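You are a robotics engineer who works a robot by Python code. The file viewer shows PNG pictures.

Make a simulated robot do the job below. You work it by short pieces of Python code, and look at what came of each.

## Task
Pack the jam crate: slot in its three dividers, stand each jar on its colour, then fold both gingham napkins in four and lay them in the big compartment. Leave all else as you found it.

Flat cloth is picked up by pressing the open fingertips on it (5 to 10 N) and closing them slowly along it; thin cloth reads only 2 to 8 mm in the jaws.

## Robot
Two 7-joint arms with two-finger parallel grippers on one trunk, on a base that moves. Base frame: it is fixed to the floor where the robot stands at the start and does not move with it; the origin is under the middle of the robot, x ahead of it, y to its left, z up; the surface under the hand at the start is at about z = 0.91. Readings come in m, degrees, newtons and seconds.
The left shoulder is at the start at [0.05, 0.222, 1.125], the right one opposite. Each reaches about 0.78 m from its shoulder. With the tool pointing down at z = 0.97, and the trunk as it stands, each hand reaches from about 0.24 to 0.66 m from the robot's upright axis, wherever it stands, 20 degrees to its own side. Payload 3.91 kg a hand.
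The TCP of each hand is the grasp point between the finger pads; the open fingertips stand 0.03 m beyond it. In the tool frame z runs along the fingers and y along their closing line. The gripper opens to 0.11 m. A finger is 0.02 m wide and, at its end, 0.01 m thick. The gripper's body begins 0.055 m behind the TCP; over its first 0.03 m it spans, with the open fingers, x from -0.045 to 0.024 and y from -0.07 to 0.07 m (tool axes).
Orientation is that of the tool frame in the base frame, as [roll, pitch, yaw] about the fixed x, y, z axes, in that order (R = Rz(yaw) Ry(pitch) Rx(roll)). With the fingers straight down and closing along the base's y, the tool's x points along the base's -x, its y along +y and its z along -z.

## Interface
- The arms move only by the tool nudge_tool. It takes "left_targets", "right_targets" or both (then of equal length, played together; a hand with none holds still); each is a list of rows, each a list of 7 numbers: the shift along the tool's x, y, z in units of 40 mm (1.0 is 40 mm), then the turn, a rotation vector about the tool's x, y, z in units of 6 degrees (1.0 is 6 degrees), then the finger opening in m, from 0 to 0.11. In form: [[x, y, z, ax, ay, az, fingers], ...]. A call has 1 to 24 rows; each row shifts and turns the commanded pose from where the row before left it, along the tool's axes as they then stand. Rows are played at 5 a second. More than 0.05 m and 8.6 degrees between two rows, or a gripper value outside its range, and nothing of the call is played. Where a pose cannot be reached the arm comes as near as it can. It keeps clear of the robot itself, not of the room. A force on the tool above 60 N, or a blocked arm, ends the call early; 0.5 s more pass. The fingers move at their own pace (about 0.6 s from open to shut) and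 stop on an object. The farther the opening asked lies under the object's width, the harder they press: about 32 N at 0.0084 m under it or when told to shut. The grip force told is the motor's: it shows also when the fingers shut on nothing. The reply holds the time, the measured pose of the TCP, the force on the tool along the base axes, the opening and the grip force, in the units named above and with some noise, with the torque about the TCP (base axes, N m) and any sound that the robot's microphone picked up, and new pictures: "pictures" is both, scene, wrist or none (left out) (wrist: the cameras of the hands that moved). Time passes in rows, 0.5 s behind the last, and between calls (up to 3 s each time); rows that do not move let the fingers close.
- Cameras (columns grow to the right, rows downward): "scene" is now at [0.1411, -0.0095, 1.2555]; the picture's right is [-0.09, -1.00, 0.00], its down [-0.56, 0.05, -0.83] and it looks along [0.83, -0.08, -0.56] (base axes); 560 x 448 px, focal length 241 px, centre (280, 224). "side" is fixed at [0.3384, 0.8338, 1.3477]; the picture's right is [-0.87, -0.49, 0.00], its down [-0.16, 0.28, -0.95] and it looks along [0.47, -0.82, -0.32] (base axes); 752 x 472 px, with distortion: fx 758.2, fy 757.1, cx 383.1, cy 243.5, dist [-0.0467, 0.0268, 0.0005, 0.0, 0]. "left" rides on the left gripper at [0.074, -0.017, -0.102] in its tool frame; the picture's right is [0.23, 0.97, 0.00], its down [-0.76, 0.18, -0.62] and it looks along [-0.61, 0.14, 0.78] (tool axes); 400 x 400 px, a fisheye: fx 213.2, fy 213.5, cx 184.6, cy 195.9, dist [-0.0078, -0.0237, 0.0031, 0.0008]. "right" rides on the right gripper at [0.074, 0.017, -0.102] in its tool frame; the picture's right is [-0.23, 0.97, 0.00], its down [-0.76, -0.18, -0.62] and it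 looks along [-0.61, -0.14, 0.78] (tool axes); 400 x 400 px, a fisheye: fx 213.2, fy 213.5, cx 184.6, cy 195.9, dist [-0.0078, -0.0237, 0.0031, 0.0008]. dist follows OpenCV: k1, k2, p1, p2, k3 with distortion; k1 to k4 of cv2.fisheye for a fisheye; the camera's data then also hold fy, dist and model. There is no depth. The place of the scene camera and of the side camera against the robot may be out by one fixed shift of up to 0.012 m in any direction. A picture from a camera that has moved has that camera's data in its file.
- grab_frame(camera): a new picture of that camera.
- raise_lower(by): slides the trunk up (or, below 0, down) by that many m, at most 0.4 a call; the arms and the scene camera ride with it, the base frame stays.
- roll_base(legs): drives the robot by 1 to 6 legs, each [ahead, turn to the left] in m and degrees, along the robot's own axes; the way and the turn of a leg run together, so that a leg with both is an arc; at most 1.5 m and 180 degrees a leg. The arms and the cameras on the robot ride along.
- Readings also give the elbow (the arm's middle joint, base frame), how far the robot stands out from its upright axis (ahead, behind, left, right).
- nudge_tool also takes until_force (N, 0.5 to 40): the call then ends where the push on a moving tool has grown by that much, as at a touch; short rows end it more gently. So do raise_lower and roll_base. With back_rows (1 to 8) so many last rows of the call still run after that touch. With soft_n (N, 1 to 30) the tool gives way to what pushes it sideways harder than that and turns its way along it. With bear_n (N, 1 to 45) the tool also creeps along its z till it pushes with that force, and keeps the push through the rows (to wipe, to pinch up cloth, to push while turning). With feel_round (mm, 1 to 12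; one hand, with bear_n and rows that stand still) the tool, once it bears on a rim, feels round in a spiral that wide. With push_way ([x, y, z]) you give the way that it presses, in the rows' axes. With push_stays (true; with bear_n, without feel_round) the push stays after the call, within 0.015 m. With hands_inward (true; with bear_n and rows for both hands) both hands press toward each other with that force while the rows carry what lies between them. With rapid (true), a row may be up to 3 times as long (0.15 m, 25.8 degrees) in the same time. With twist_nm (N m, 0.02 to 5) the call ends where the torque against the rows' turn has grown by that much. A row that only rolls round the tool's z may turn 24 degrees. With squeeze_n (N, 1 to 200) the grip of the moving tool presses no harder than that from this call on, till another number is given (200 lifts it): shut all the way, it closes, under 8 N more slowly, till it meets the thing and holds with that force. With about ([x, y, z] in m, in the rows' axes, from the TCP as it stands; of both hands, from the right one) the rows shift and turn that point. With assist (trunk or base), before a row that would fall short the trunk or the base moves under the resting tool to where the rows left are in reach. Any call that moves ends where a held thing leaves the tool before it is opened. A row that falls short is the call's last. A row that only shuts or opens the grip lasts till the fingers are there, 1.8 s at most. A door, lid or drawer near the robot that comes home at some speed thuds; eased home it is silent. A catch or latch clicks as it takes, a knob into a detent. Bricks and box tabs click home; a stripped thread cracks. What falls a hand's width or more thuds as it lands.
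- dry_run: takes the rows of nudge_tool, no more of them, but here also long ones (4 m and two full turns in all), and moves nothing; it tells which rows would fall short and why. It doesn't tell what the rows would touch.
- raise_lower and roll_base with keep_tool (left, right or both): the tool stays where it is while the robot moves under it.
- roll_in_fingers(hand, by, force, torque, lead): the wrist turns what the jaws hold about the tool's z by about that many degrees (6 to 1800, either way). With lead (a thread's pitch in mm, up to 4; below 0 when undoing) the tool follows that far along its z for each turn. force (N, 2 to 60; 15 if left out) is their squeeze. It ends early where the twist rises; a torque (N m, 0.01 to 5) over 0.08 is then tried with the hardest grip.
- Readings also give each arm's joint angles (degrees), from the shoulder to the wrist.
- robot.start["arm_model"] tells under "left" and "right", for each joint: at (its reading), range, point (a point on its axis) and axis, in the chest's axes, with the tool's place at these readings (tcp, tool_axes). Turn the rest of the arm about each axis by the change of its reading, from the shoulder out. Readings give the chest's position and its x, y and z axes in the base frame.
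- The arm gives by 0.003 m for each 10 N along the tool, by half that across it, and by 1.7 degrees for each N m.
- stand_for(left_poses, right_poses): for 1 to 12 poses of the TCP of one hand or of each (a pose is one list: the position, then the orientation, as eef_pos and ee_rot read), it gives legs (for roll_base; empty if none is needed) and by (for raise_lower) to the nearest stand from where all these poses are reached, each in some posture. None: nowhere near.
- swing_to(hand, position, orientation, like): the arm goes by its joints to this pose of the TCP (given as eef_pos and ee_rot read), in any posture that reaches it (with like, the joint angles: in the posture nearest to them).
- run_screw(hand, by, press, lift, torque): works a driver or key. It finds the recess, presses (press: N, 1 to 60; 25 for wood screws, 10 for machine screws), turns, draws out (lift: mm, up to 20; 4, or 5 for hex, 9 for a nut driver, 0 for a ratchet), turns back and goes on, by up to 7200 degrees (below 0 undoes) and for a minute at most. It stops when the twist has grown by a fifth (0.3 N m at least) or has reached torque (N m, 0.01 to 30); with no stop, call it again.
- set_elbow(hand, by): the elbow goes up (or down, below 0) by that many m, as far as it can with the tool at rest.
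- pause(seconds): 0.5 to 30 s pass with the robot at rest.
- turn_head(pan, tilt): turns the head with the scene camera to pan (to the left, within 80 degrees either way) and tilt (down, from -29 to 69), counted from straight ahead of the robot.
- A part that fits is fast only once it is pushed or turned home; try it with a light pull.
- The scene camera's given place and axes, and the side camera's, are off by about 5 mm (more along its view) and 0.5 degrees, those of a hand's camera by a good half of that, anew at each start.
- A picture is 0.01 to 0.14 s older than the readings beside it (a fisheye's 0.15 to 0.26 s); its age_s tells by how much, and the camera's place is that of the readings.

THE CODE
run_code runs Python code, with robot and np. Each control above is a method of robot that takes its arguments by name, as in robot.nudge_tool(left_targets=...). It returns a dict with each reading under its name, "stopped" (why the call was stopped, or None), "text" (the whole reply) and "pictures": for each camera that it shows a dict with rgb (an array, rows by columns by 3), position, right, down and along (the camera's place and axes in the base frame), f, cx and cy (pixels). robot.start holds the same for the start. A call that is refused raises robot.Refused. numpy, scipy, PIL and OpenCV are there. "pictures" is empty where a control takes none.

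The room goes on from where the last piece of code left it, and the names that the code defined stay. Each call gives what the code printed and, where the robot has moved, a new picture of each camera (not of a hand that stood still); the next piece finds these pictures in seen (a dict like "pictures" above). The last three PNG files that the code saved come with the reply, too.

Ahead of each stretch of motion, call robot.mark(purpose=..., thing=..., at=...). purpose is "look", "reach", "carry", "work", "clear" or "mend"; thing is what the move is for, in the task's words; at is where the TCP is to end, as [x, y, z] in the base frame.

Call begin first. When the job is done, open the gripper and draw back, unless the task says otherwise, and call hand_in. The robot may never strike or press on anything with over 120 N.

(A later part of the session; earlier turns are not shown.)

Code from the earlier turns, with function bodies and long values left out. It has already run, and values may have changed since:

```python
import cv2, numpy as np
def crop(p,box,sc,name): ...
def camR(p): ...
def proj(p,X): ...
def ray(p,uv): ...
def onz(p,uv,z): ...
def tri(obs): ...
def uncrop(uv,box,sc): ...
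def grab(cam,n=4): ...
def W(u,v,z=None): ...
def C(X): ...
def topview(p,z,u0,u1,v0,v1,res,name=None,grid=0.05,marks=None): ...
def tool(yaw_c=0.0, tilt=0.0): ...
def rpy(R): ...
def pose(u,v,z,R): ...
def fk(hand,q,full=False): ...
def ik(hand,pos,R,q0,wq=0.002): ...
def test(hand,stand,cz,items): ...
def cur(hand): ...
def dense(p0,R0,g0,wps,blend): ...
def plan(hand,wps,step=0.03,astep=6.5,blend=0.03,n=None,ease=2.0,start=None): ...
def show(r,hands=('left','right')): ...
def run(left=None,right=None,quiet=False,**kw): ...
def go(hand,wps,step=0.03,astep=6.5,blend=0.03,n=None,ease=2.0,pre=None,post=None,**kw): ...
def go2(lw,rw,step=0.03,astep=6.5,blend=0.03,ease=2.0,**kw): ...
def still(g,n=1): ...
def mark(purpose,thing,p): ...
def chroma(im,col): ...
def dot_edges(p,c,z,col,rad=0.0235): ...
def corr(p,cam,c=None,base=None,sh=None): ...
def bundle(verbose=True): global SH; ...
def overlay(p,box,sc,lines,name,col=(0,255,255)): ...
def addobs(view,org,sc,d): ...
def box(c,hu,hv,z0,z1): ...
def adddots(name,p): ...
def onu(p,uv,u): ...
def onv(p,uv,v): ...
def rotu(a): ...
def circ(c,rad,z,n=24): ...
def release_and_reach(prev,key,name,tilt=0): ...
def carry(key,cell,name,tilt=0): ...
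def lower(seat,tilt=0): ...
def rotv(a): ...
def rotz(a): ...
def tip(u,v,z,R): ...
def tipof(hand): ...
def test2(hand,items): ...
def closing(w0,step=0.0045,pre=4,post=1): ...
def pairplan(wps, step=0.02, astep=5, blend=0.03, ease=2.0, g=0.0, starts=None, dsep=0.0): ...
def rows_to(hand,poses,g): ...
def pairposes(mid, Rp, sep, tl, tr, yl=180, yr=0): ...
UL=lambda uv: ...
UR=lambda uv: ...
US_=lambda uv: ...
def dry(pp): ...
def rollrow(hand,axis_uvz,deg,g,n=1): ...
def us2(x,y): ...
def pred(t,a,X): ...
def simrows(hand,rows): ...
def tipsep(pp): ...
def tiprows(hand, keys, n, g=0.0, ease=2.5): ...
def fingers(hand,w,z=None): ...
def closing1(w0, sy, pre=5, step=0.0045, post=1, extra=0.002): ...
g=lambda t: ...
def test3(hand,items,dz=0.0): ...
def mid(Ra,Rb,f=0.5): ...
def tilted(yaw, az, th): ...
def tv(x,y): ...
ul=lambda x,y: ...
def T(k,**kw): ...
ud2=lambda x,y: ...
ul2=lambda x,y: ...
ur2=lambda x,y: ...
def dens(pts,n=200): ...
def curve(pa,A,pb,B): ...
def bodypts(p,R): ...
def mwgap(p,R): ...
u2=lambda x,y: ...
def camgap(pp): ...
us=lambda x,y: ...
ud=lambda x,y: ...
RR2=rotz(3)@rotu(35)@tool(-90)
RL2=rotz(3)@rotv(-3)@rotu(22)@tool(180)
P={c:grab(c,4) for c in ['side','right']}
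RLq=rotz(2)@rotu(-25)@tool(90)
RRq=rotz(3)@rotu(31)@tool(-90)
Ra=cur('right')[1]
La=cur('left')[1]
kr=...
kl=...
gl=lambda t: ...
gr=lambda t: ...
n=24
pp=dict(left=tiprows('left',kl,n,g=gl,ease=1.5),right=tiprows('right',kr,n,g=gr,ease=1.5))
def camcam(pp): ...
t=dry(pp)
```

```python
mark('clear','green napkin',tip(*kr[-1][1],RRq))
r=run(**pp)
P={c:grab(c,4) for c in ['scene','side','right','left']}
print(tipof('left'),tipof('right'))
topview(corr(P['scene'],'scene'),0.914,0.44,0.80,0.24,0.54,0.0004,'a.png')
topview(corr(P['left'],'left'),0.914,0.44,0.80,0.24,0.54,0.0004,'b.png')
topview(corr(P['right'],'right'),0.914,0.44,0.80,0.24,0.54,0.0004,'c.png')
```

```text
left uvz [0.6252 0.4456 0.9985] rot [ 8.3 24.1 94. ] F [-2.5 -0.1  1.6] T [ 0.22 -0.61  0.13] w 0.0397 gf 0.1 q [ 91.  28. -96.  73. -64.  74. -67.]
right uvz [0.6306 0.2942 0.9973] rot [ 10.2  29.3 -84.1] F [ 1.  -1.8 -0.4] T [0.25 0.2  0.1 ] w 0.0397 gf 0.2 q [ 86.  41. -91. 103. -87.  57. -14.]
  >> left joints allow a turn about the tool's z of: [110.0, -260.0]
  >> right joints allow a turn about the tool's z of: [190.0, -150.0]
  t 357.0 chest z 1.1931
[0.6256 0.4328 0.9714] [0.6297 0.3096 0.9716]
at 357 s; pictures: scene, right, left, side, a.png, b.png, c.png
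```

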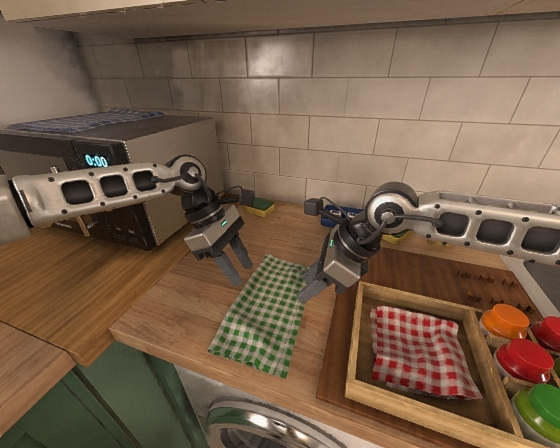

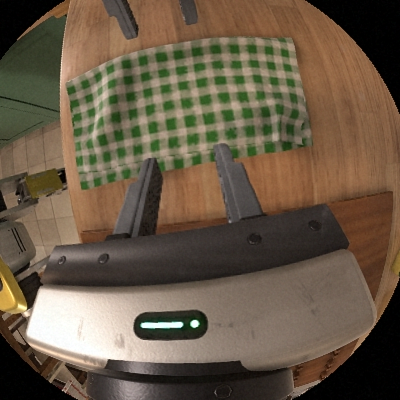

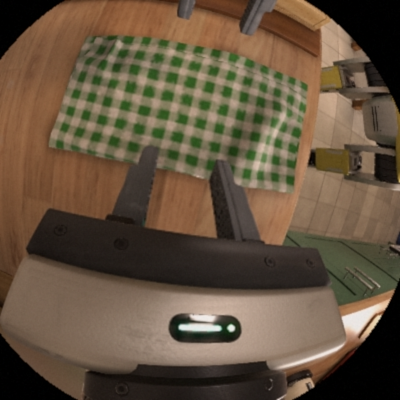

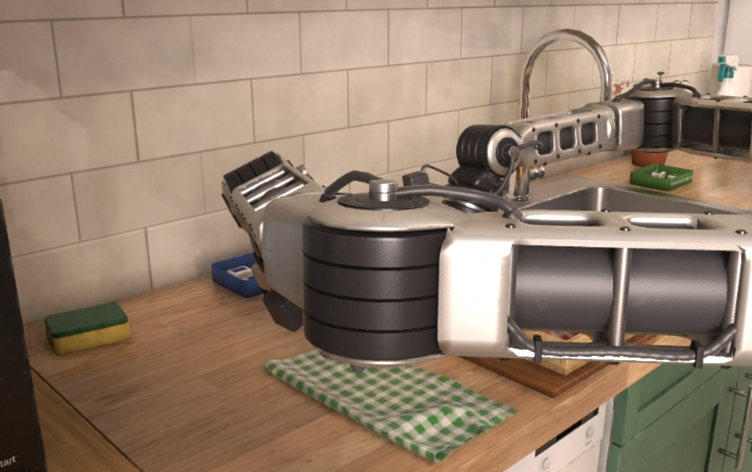

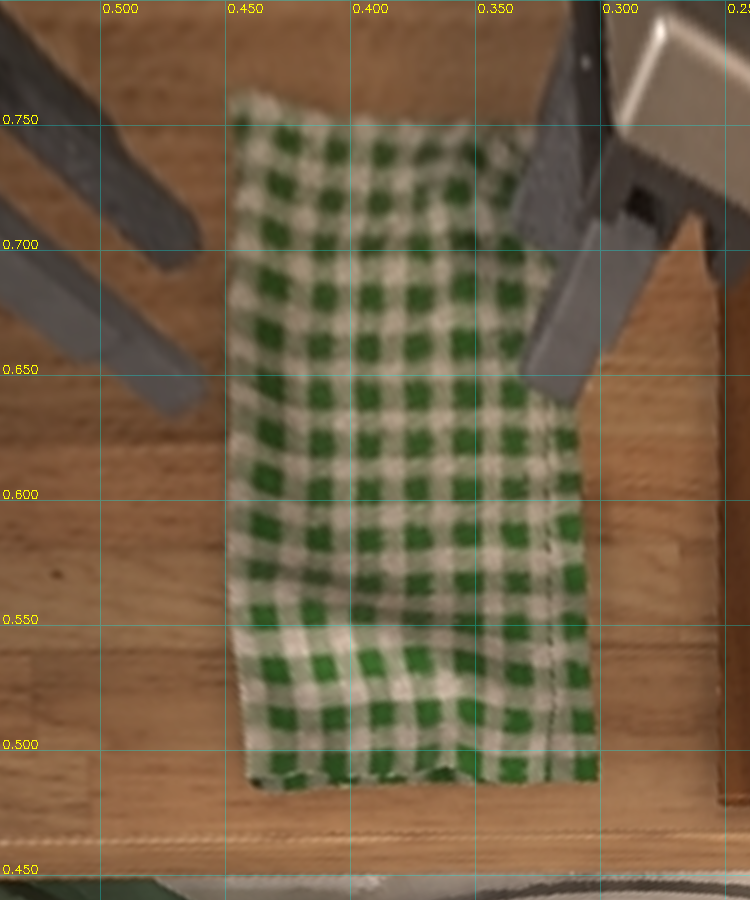

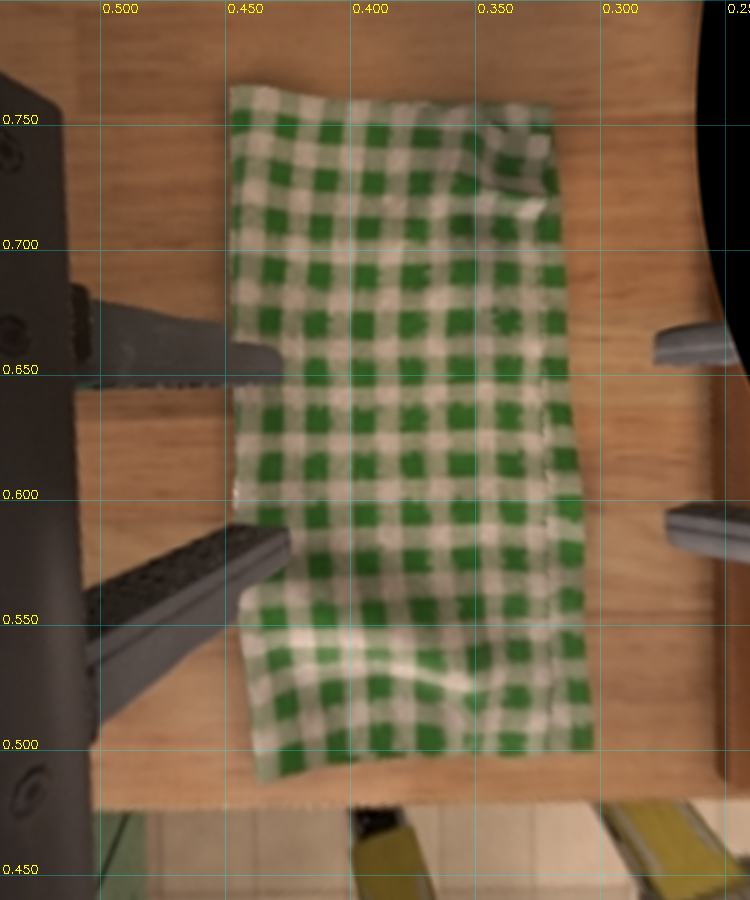

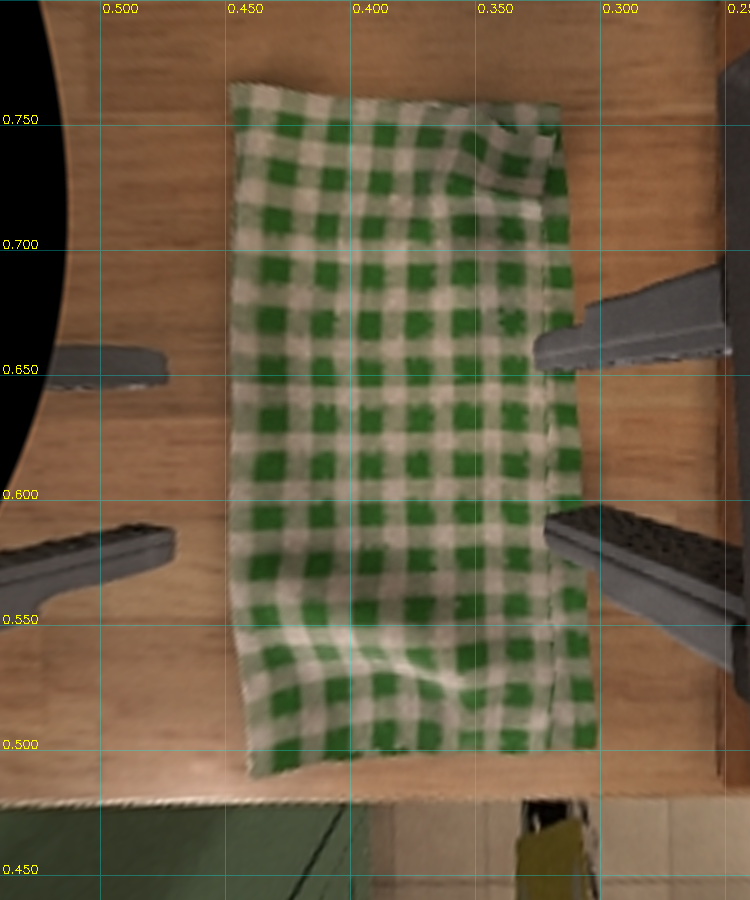

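```python
kl=[(1,(0.628,0.420,0.920),RLq)]; kr=[(1,(0.629,0.3225,0.920),RRq)]
pp=dict(left=tiprows('left',kl,5,g=0.04,ease=1.5),right=tiprows('right',kr,5,g=0.04,ease=1.5))
print(camcam(pp)); t=dry(pp); print(t)
if t.startswith('every'):
    mark('reach','green napkin',tip(*kr[-1][1],RRq))
    r=run(**pp)
    P={c:grab(c,5) for c in ['right','left']}
    print(tipof('left'),tipof('right'))
    topview(corr(P['right'],'right'),0.912,0.57,0.69,0.28,0.37,0.00015,'a.png',grid=0.01,marks=fingers('right',0.04))
    topview(corr(P['left'],'left'),0.912,0.57,0.69,0.28,0.37,0.00015,'b.png',grid=0.01,marks=fingers('right',0.04))
    for h in ('left','right'): print(h,'slope',np.degrees(np.arcsin(cur(h)[1][2,1])))
```

```text
[0.11  0.103 0.096 0.088 0.086]
every row is in reach
left uvz [0.6276 0.4325 0.9468] rot [ 7.9 23.5 93.9] F [-0.5 -0.5  2.3] T [ 0.34 -0.21  0.18] w 0.0397 gf 0.2 q [ 86.  25. -98.  72. -67.  68. -68.]
right uvz [0.6299 0.3077 0.945 ] rot [ 10.2  29.3 -84.1] F [ 0.6 -0.3 -0.2] T [ 0.14 -0.2   0.04] w 0.0397 gf 0.1 q [ 80.  38. -93.  99. -92.  52. -15.]
  >> left joints allow a turn about the tool's z of: [100.0, -260.0]
  >> right joints allow a turn about the tool's z of: [180.0, -150.0]
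  t 358.4 chest z 1.198
[0.6281 0.42   0.9195] [0.6291 0.323  0.9193]
left slope 4.770832022195275e-15
right slope 4.770832022195275e-15
at 358 s; pictures: scene, right, left, side, a.png, b.png
```

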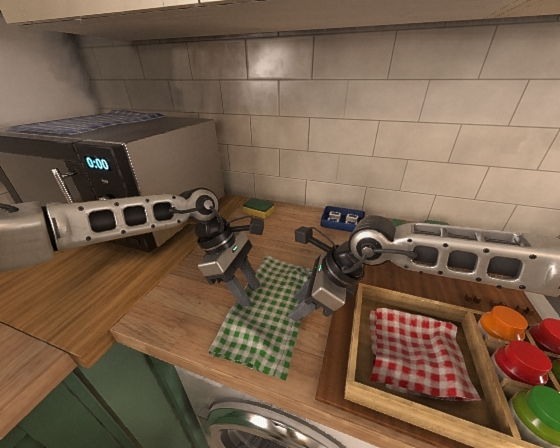

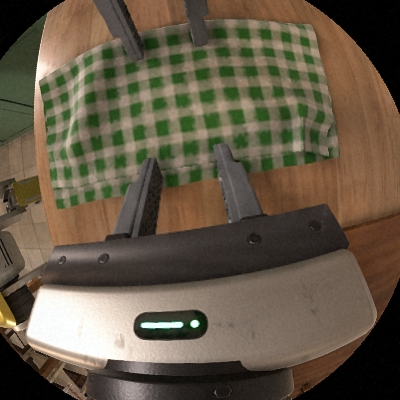

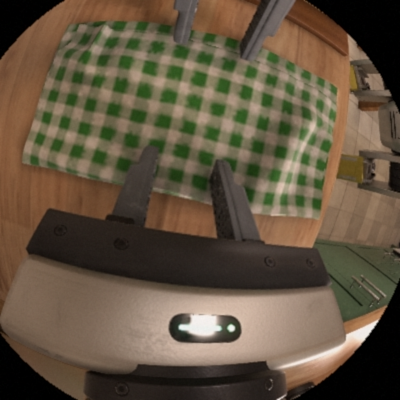

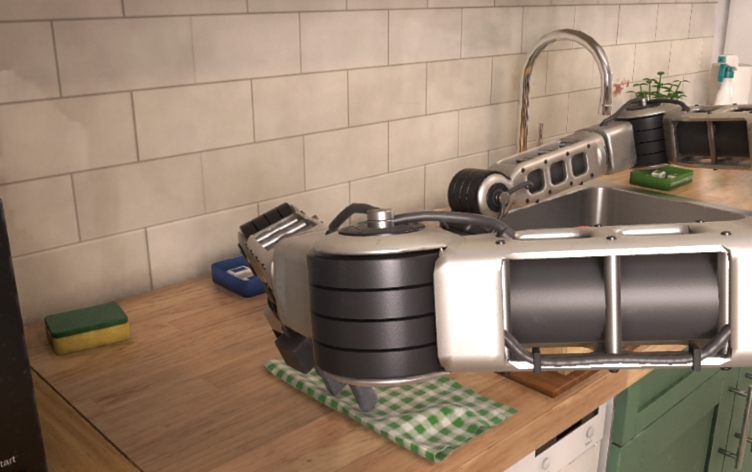

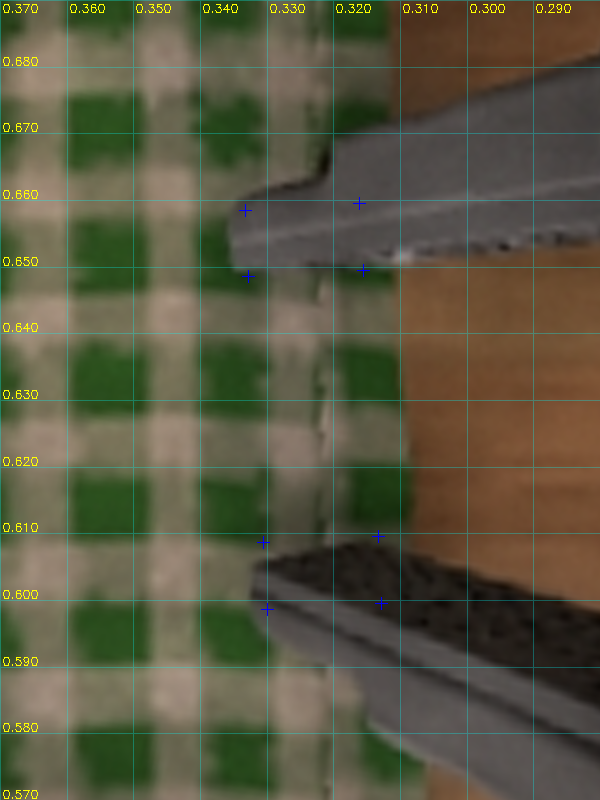

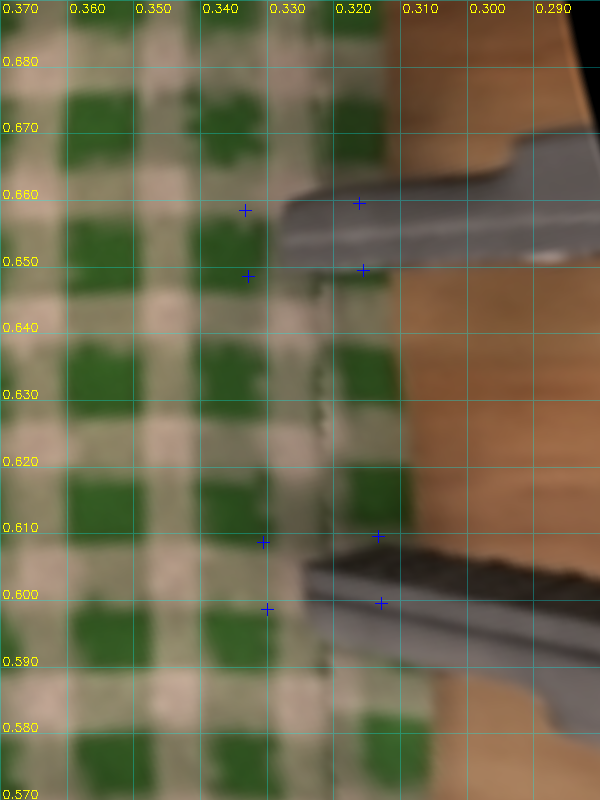

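```python
pw=[float(-np.sin(np.radians(29))),0.0,float(np.cos(np.radians(29)))]
mark('work','green napkin',cur('right')[0])
r=run(left=closing(0.04,pre=5),right=closing(0.04,pre=5),bear_n=8,push_way=pw)
print(tipof('left'),tipof('right'))
if r['left_grip_width']>0.001 and r['right_grip_width']>0.001 and not r['stopped']:
    pp=pairplan([((0.6285,0.3715,0.962),np.eye(3))],step=0.015,ease=1.0)
    mark('work','green napkin',cur('right')[0]+np.array([0,0,0.045]))
    r=run(**pp)
P={c:grab(c,3) for c in ['scene','right','left','side']}
print(tipof('left'),tipof('right'))
crop(P['scene'],(190,240,330,380),6,'a.png')
crop(P['right'],(40,0,340,240),3.5,'b.png')
crop(P['left'],(20,0,340,240),3.5,'c.png')
```

```text
left uvz [0.6274 0.433  0.9424] rot [ 7.6 23.8 93.6] F [-0.5 -0.7  7.4] T [ 0.15 -0.21  0.1 ] w 0.0019 gf 31.7 q [ 85.  25. -98.  71. -68.  68. -68.]
right uvz [0.6301 0.3085 0.9421] rot [ 10.8  29.7 -84. ] F [ 1.2 -2.   8.4] T [0.45 0.12 0.02] w 0.0024 gf 32.0 q [ 79.  38. -93.  98. -93.  51. -15.]
  >> left joints allow a turn about the tool's z of: [100.0, -260.0]
  >> right joints allow a turn about the tool's z of: [190.0, -150.0]
  t 363.4 chest z 1.1981
[0.6281 0.4204 0.9152] [0.6294 0.3242 0.9165]
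left uvz [0.6275 0.4325 0.985 ] rot [ 7.8 23.6 93.7] F [-0.4 -0.2 -0.7] T [ 0.24 -0.17 -0.01] w 0.0019 gf 31.6 q [ 89.  26. -97.  73. -66.  72. -66.]
right uvz [0.63   0.3073 0.9833] rot [ 10.3  29.3 -84.1] F [ 0.   0.9 -2.1] T [ 0.25  0.1  -0.25] w 0.0024 gf 31.5 q [ 83.  39. -91. 101. -89.  56. -14.]
  >> left joints allow a turn about the tool's z of: [110.0, -260.0]
  >> right joints allow a turn about the tool's z of: [180.0, -150.0]
  t 364.8 chest z 1.198
[0.628  0.4199 0.9578] [0.6292 0.3226 0.9576]
at 365 s; pictures: scene, right, left, side, a.png, b.png, c.png
```

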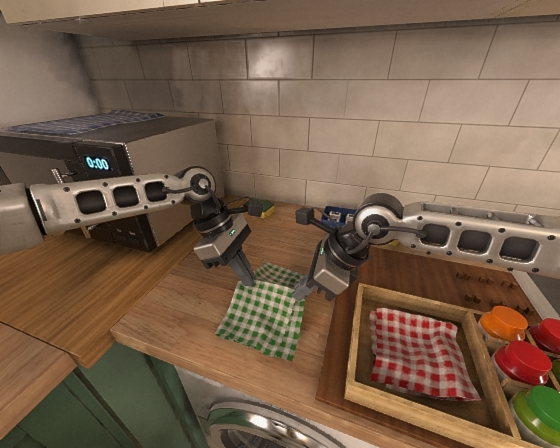

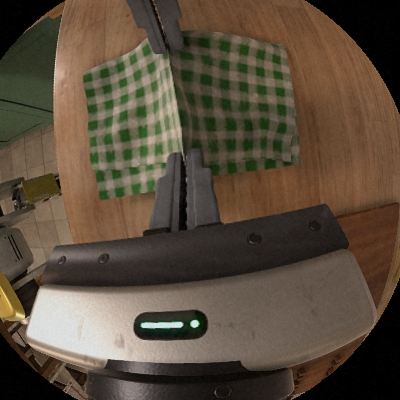

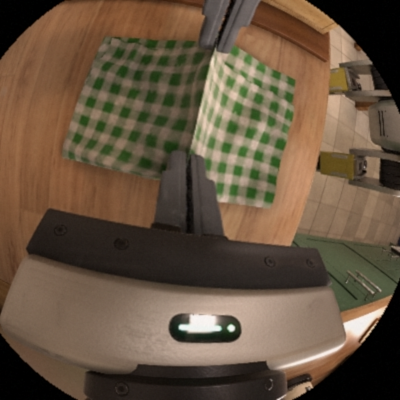

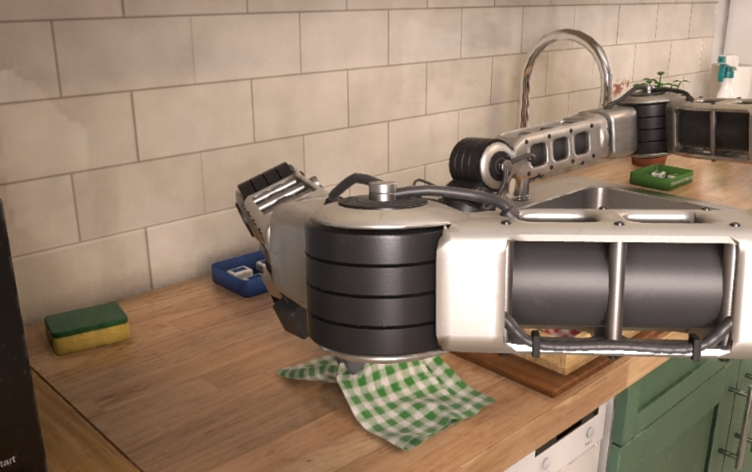

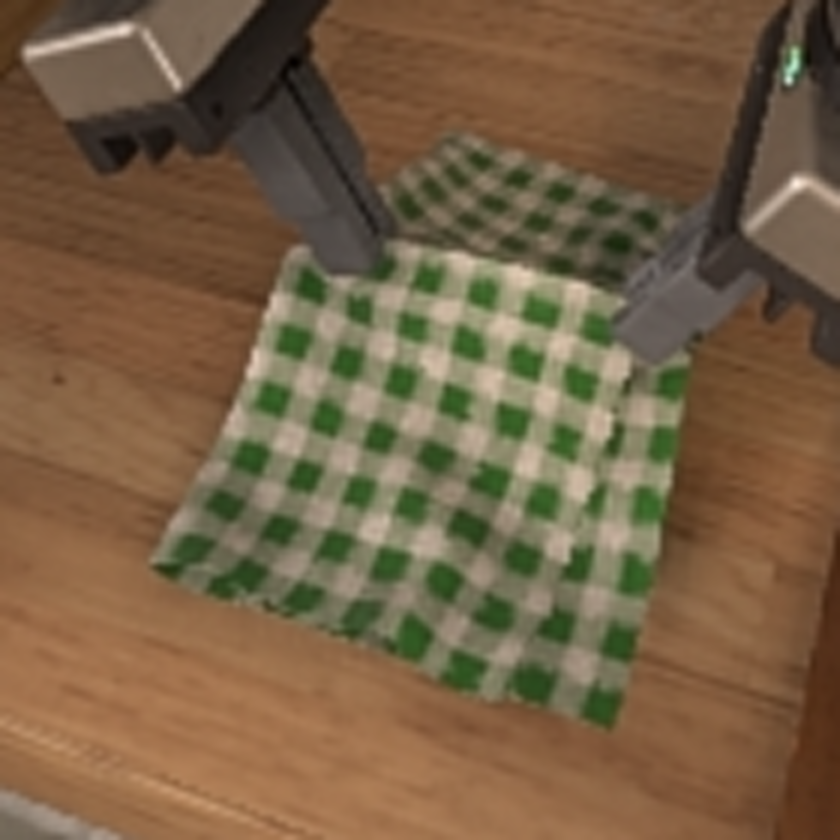

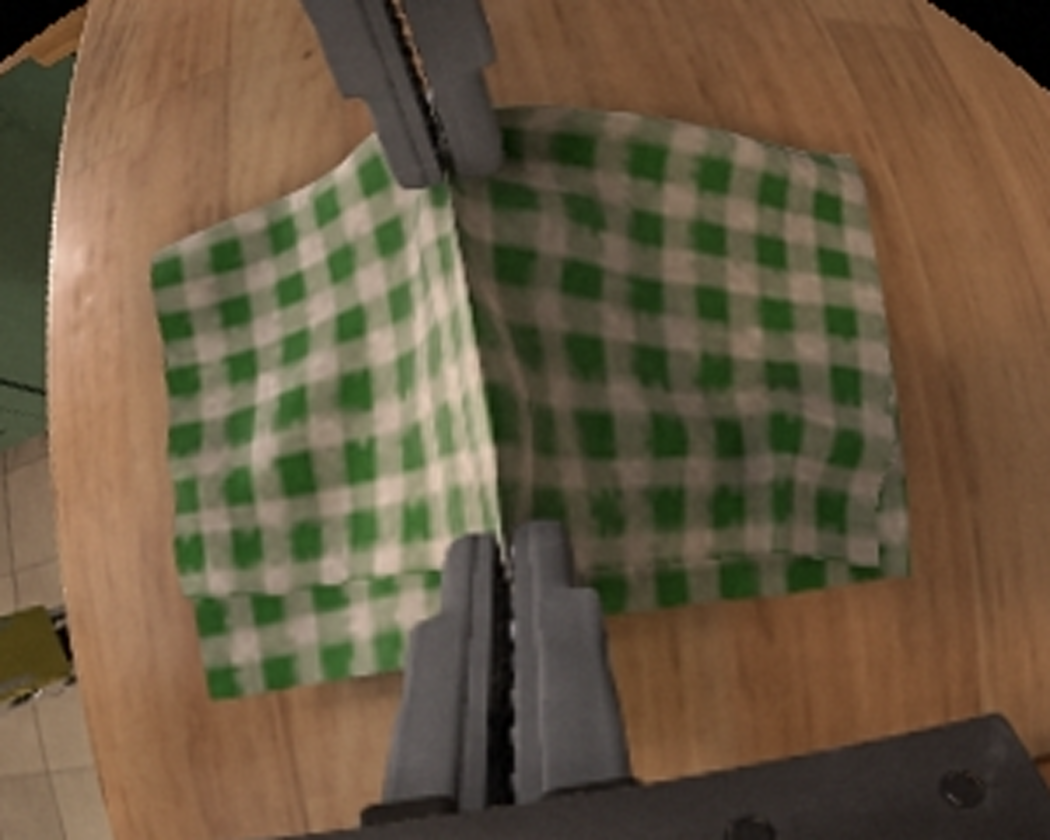

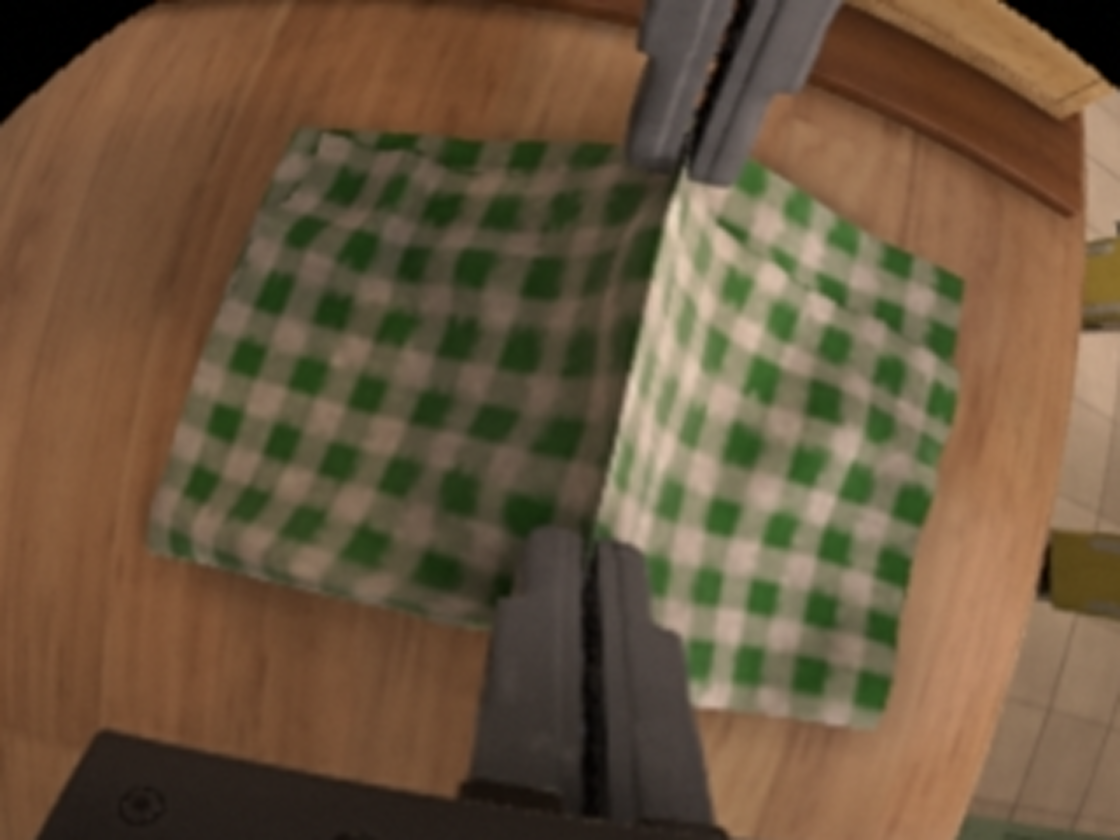

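```python
RLm=rotv(-20)@rotu(-31)@tool(90); RRm=rotv(-8)@rotu(23)@tool(-90)
Ra=cur('right')[1]; La=cur('left')[1]
path=[(0.3,(0.632,0.365,1.065),0.1),(0.62,(0.655,0.25,1.118),0.6),(1,(0.678,0.108,1.10),1.0)]
kl=[(t,(p[0],p[1]+0.0485,p[2]),mid(La,RLm,f)) for t,p,f in path]
kr=[(t,(p[0],p[1]-0.0485,p[2]),mid(Ra,RRm,f)) for t,p,f in path]
n=21
pp=dict(left=tiprows('left',kl,n,ease=3),right=tiprows('right',kr,n,ease=3))
print(tipsep(pp),camcam(pp)); t=dry(pp); print(t)
RLe=rotv(-25)@rotu(-35)@tool(90); RRe=rotv(-3)@rotu(17)@tool(-90)
test3('right',[(tip(0.678,0.0595,1.10,RRm),RRm),(tip(0.556,0.0595,0.96,RRe),RRe)])
test3('left',[(tip(0.678,0.157,1.10,RLm),RLm),(tip(0.556,0.157,0.957,RLe),RLe)])
if t.startswith('every'):
    mark('carry','green napkin',tip(*kr[-1][1],RRm))
    r=run(**pp)
    P={c:grab(c,3) for c in ['scene','right','left','side']}
    print(tipof('left'),tipof('right'))
    crop(P['scene'],(320,170,540,420),4,'a.png')
    crop(P['side'],(380,150,680,400),3.5,'b.png')
    crop(P['left'],(40,0,320,220),4,'c.png')
```

```text
[0.097 0.097 0.097 0.097 0.097 0.097 0.097 0.097 0.097 0.097 0.097 0.097 0.097 0.097 0.097 0.097 0.097 0.097 0.097 0.097 0.097] [0.085 0.085 0.085 0.085 0.085 0.084 0.084 0.084 0.084 0.084 0.084 0.084 0.085 0.085 0.085 0.086 0.086 0.087 0.087 0.088 0.088]
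every row is in reach
right [0.6742 0.0478 1.1273] [ 99.  77. -81. 108. -74.  84. -38.] err 0.0 0.0
right [0.5545 0.0507 0.9886] [ 86.  88. -93. 136. -91.  69. -24.] err 0.0 0.0
left [0.6692 0.1725 1.1242] [102.  -3. -91.  69. -73.  57. -44.] err 0.0 0.0
left [0.5456 0.1742 0.9793] [  90.   10. -105.  108. -117.   38.   -6.] err 0.0 0.0
left uvz [0.6697 0.1717 1.123 ] rot [-12.7  34.1  80.4] F [0.4 0.3 1.8] T [ 0.18  0.06 -0.07] w 0.0019 gf 31.8 q [103.  -4. -92.  69. -72.  56. -44.]
right uvz [0.673  0.0478 1.126 ] rot [ 15.3  19.3 -86. ] F [-0.8 -1.1 -0.7] T [ 0.14 -0.18  0.01] w 0.0022 gf 31.7 q [ 97.  77. -78. 108. -74.  84. -38.]
  >> left joints allow a turn about the tool's z of: [130.0, -260.0]
  >> right joints allow a turn about the tool's z of: [210.0, -130.0]
  t 369.6 chest z 1.1977
[0.6785 0.1564 1.0988] [0.6768 0.0595 1.0987]
at 370 s; pictures: scene, right, left, side, a.png, b.png, c.png
```

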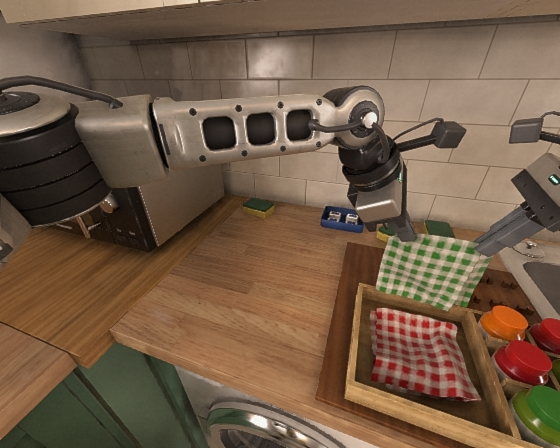

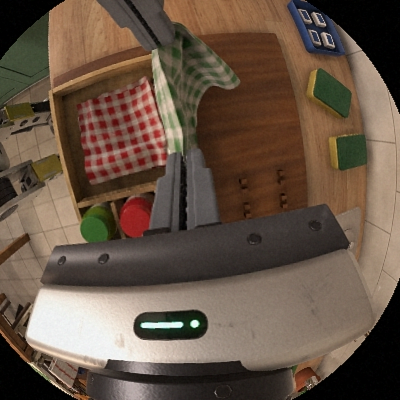

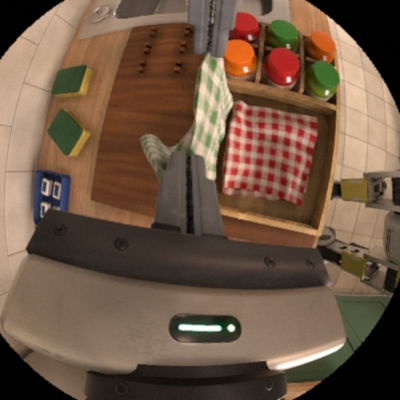

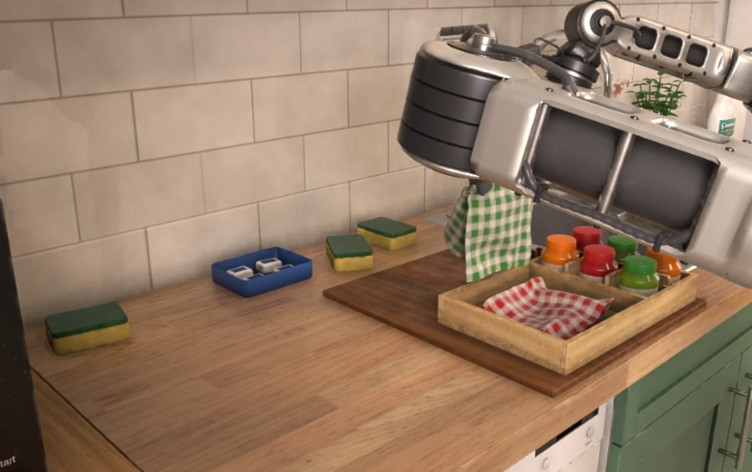

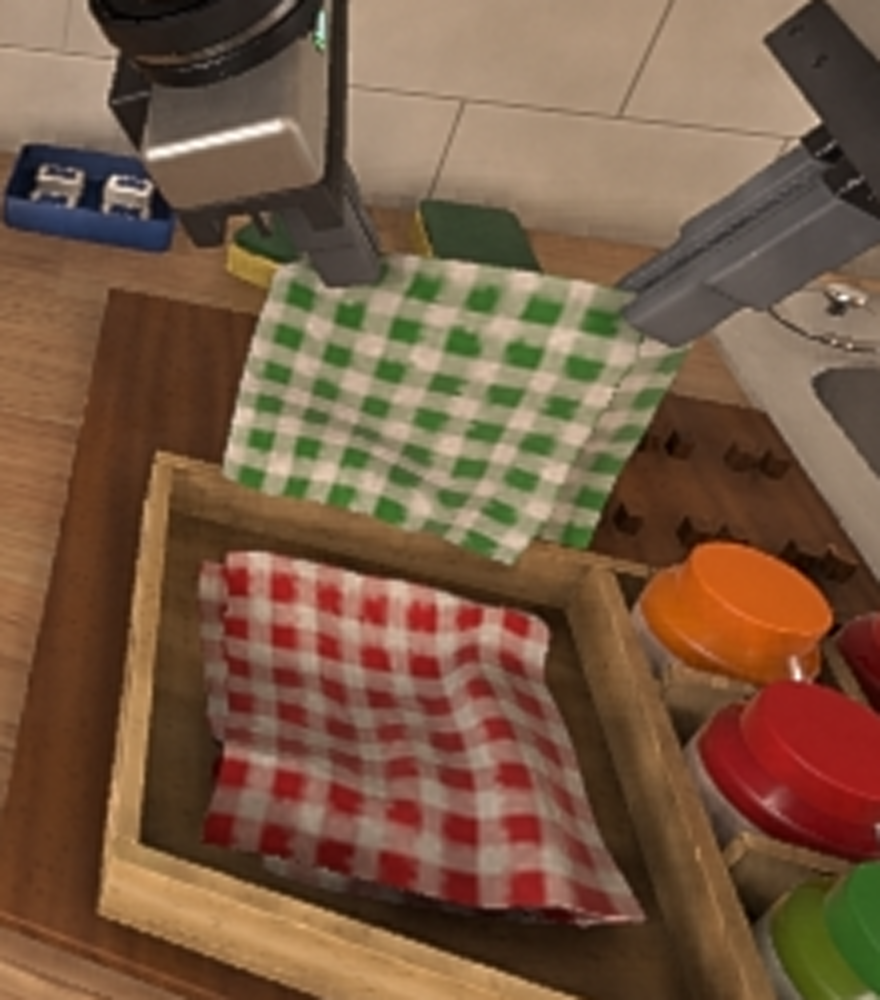

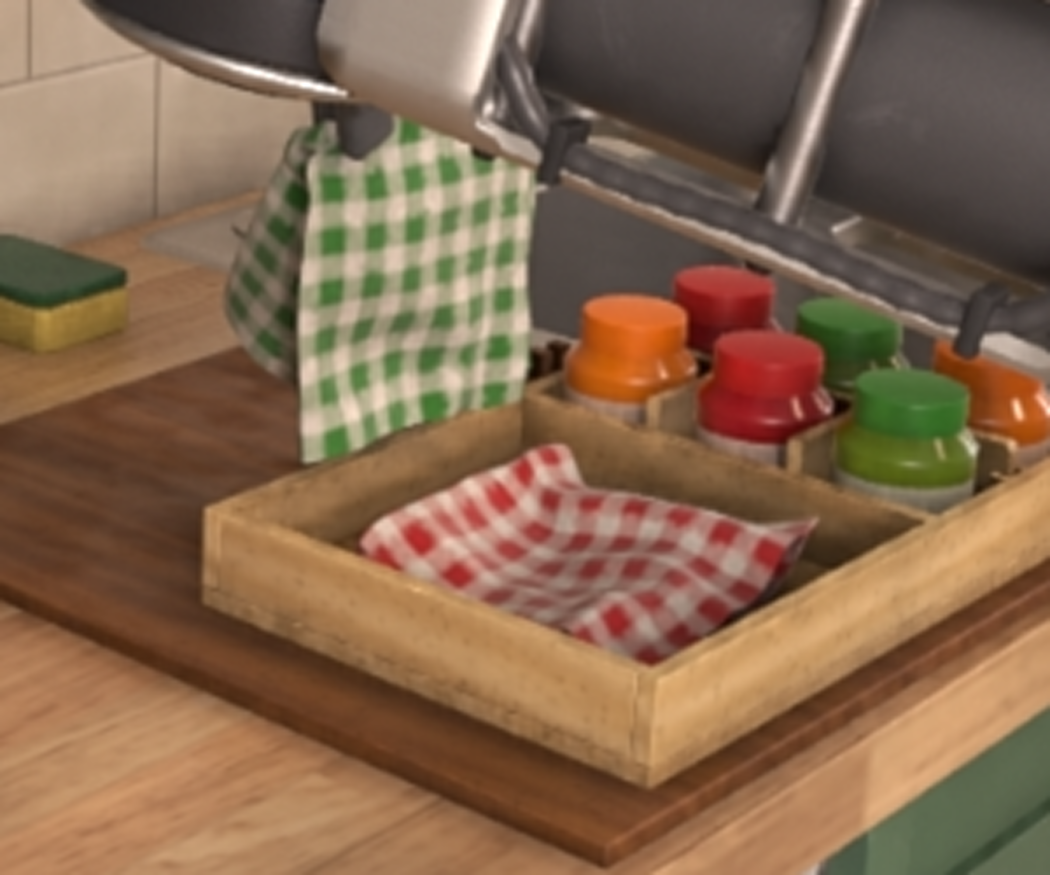

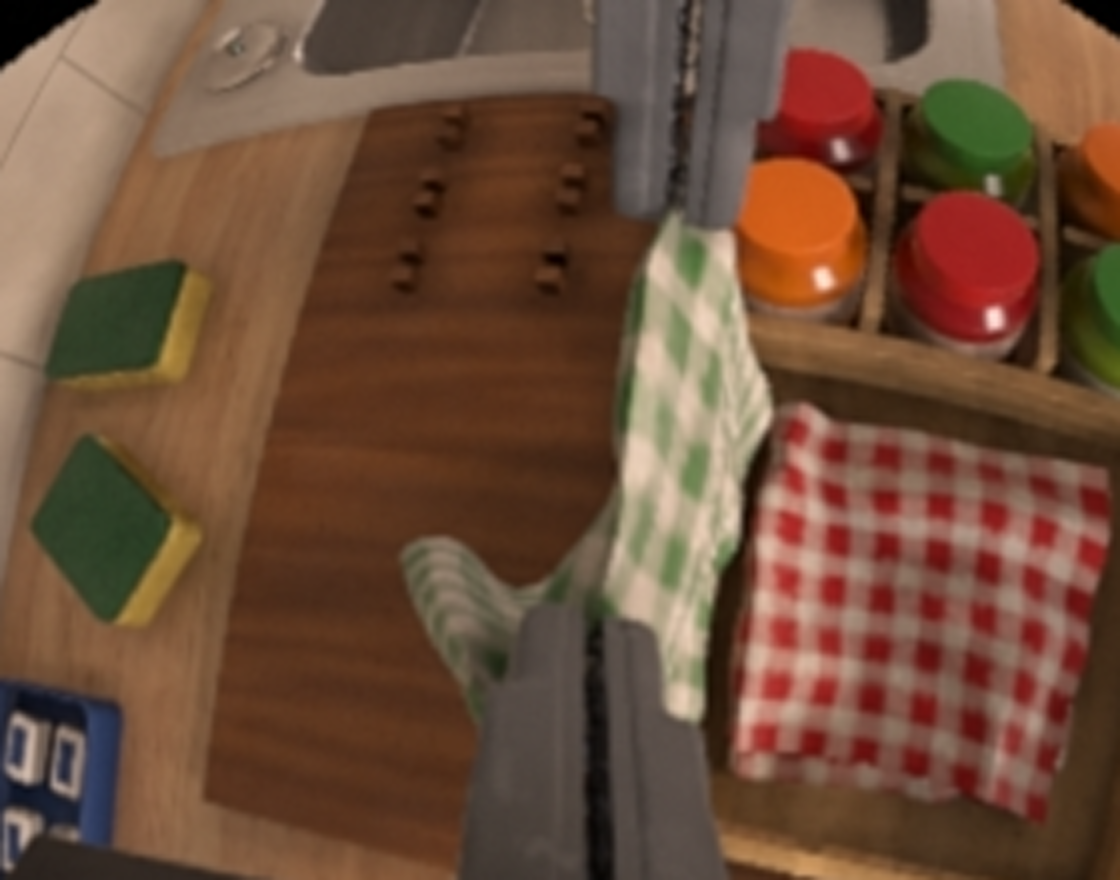

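```python
S=corr(P['scene'],'scene'); Sd=corr(P['side'],'side'); Lc=corr(P['left'],'left')
us=lambda x,y: uncrop((x,y),(320,170,540,420),4)
ud=lambda x,y: uncrop((x,y),(380,150,680,400),3.5)
ul=lambda x,y: uncrop((x,y),(40,0,320,220),4)
X,e=tri([(S,us(224,473)),(Sd,ud(303,463))]); print('lead crease corner',C(X),e)
X,e=tri([(S,us(224,473)),(Lc,ul(700,720))]); print('lead crease corner',C(X),e)
X,e=tri([(S,us(512,563)),(Lc,ul(773,410))]); print('lead hem corner',C(X),e)
X,e=tri([(S,us(585,548)),(Sd,ud(522,400))]); print('lead hem corner 2',C(X),e)
```

```text
lead crease corner [0.6743 0.1829 0.971 ] [array([-0. , -0.2]), array([0.2, 0.3])]
lead crease corner [0.6668 0.175  0.9755] [array([4.9, 1.9]), array([-2.7,  6.5])]
lead hem corner [0.6611 0.0622 0.9708] [array([2.3, 0.3]), array([-0.7,  2.3])]
lead hem corner 2 [0.6937 0.0246 0.9542] [array([0.4, 1.8]), array([-1.4, -1.5])]
at 370 s; pictures: none, as the robot has not moved
```

```python
Ra=cur('right')[1]; La=cur('left')[1]
path=[(0.15,0.673,1.078),(0.42,0.636,1.053),(0.72,0.590,1.010),(1,0.549,0.959)]
kr=[(t,(u,0.060,z+0.002),mid(Ra,RRe,t)) for t,u,z in path]
kl=[(t,(u,0.157,z-0.002*t),mid(La,RLe,t)) for t,u,z in path]
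n=14
pp=dict(left=tiprows('left',kl,n),right=tiprows('right',kr,n))
print(tipsep(pp),camcam(pp)); print(bodypts(tip(*kr[-1][1],RRe),RRe)[:,1:].round(3).tolist()); print(bodypts(tip(*kl[-1][1],RLe),RLe).round(3).tolist())
t=dry(pp); print(t)
```

```text
[0.097 0.097 0.097 0.097 0.097 0.097 0.097 0.097 0.097 0.097 0.097 0.097 0.097 0.097] [0.087 0.088 0.089 0.09  0.091 0.091 0.092 0.093 0.094 0.096 0.097 0.098 0.099 0.099]
[[0.008, 1.03], [-0.009, 1.087], [0.008, 1.038], [-0.009, 1.095], [0.062, 1.046], [0.044, 1.104], [0.062, 1.054], [0.044, 1.112], [-0.013, 1.026], [-0.03, 1.084], [-0.013, 1.029], [-0.03, 1.086]]
[[0.594, 0.229, 1.037], [0.574, 0.263, 1.082], [0.458, 0.229, 0.974], [0.438, 0.263, 1.018], [0.581, 0.183, 1.066], [0.56, 0.217, 1.111], [0.445, 0.183, 1.003], [0.424, 0.217, 1.048], [0.552, 0.247, 1.003], [0.531, 0.281, 1.048], [0.512, 0.247, 0.985], [0.491, 0.281, 1.029]]
every row is in reach
at 370 s; pictures: scene, side
```

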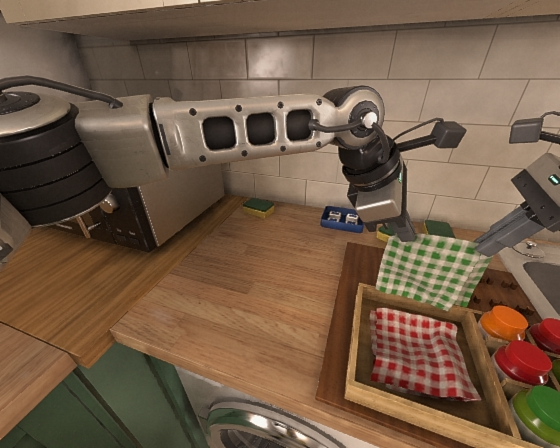

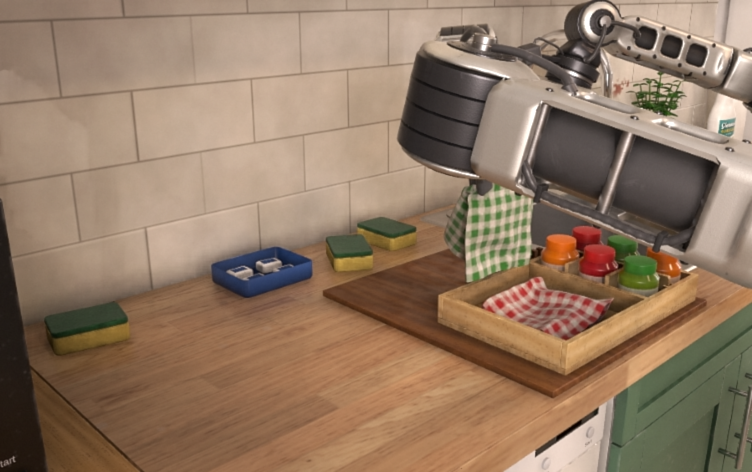

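```python
mark('carry','green napkin',tip(*kr[-1][1],RRe))
r=run(**pp)
P={c:grab(c,3) for c in ['scene','right','left','side']}
print(tipof('left'),tipof('right'))
crop(P['side'],(400,200,700,400),3.5,'a.png')
topview(corr(P['left'],'left'),0.95,0.48,0.72,0.0,0.23,0.0003,'b.png')
topview(corr(P['right'],'right'),0.95,0.48,0.72,0.0,0.23,0.0003,'c.png')
```

```text
left uvz [0.5377 0.174  0.9797] rot [-18.1  38.3  75.6] F [ 1.7 -1.6  2.2] T [ 0.39  0.14 -0.15] w 0.0019 gf 31.8 q [  95.    8. -109.  110. -118.   34.   -0.]
right uvz [0.5476 0.0508 0.9889] rot [  8.5  14.9 -88.1] F [-0.2  0.4 -0.6] T [-0.03 -0.14  0.13] w 0.0022 gf 31.8 q [ 81.  89. -87. 138. -92.  69. -23.]
  >> left joints allow a turn about the tool's z of: [240.0, -220.0]
  >> right joints allow a turn about the tool's z of: [190.0, -150.0]
  t 373.1 chest z 1.1963
[0.5479 0.1569 0.9573] [0.5492 0.0595 0.9602]
at 373 s; pictures: scene, right, left, side, a.png, b.png, c.png
```

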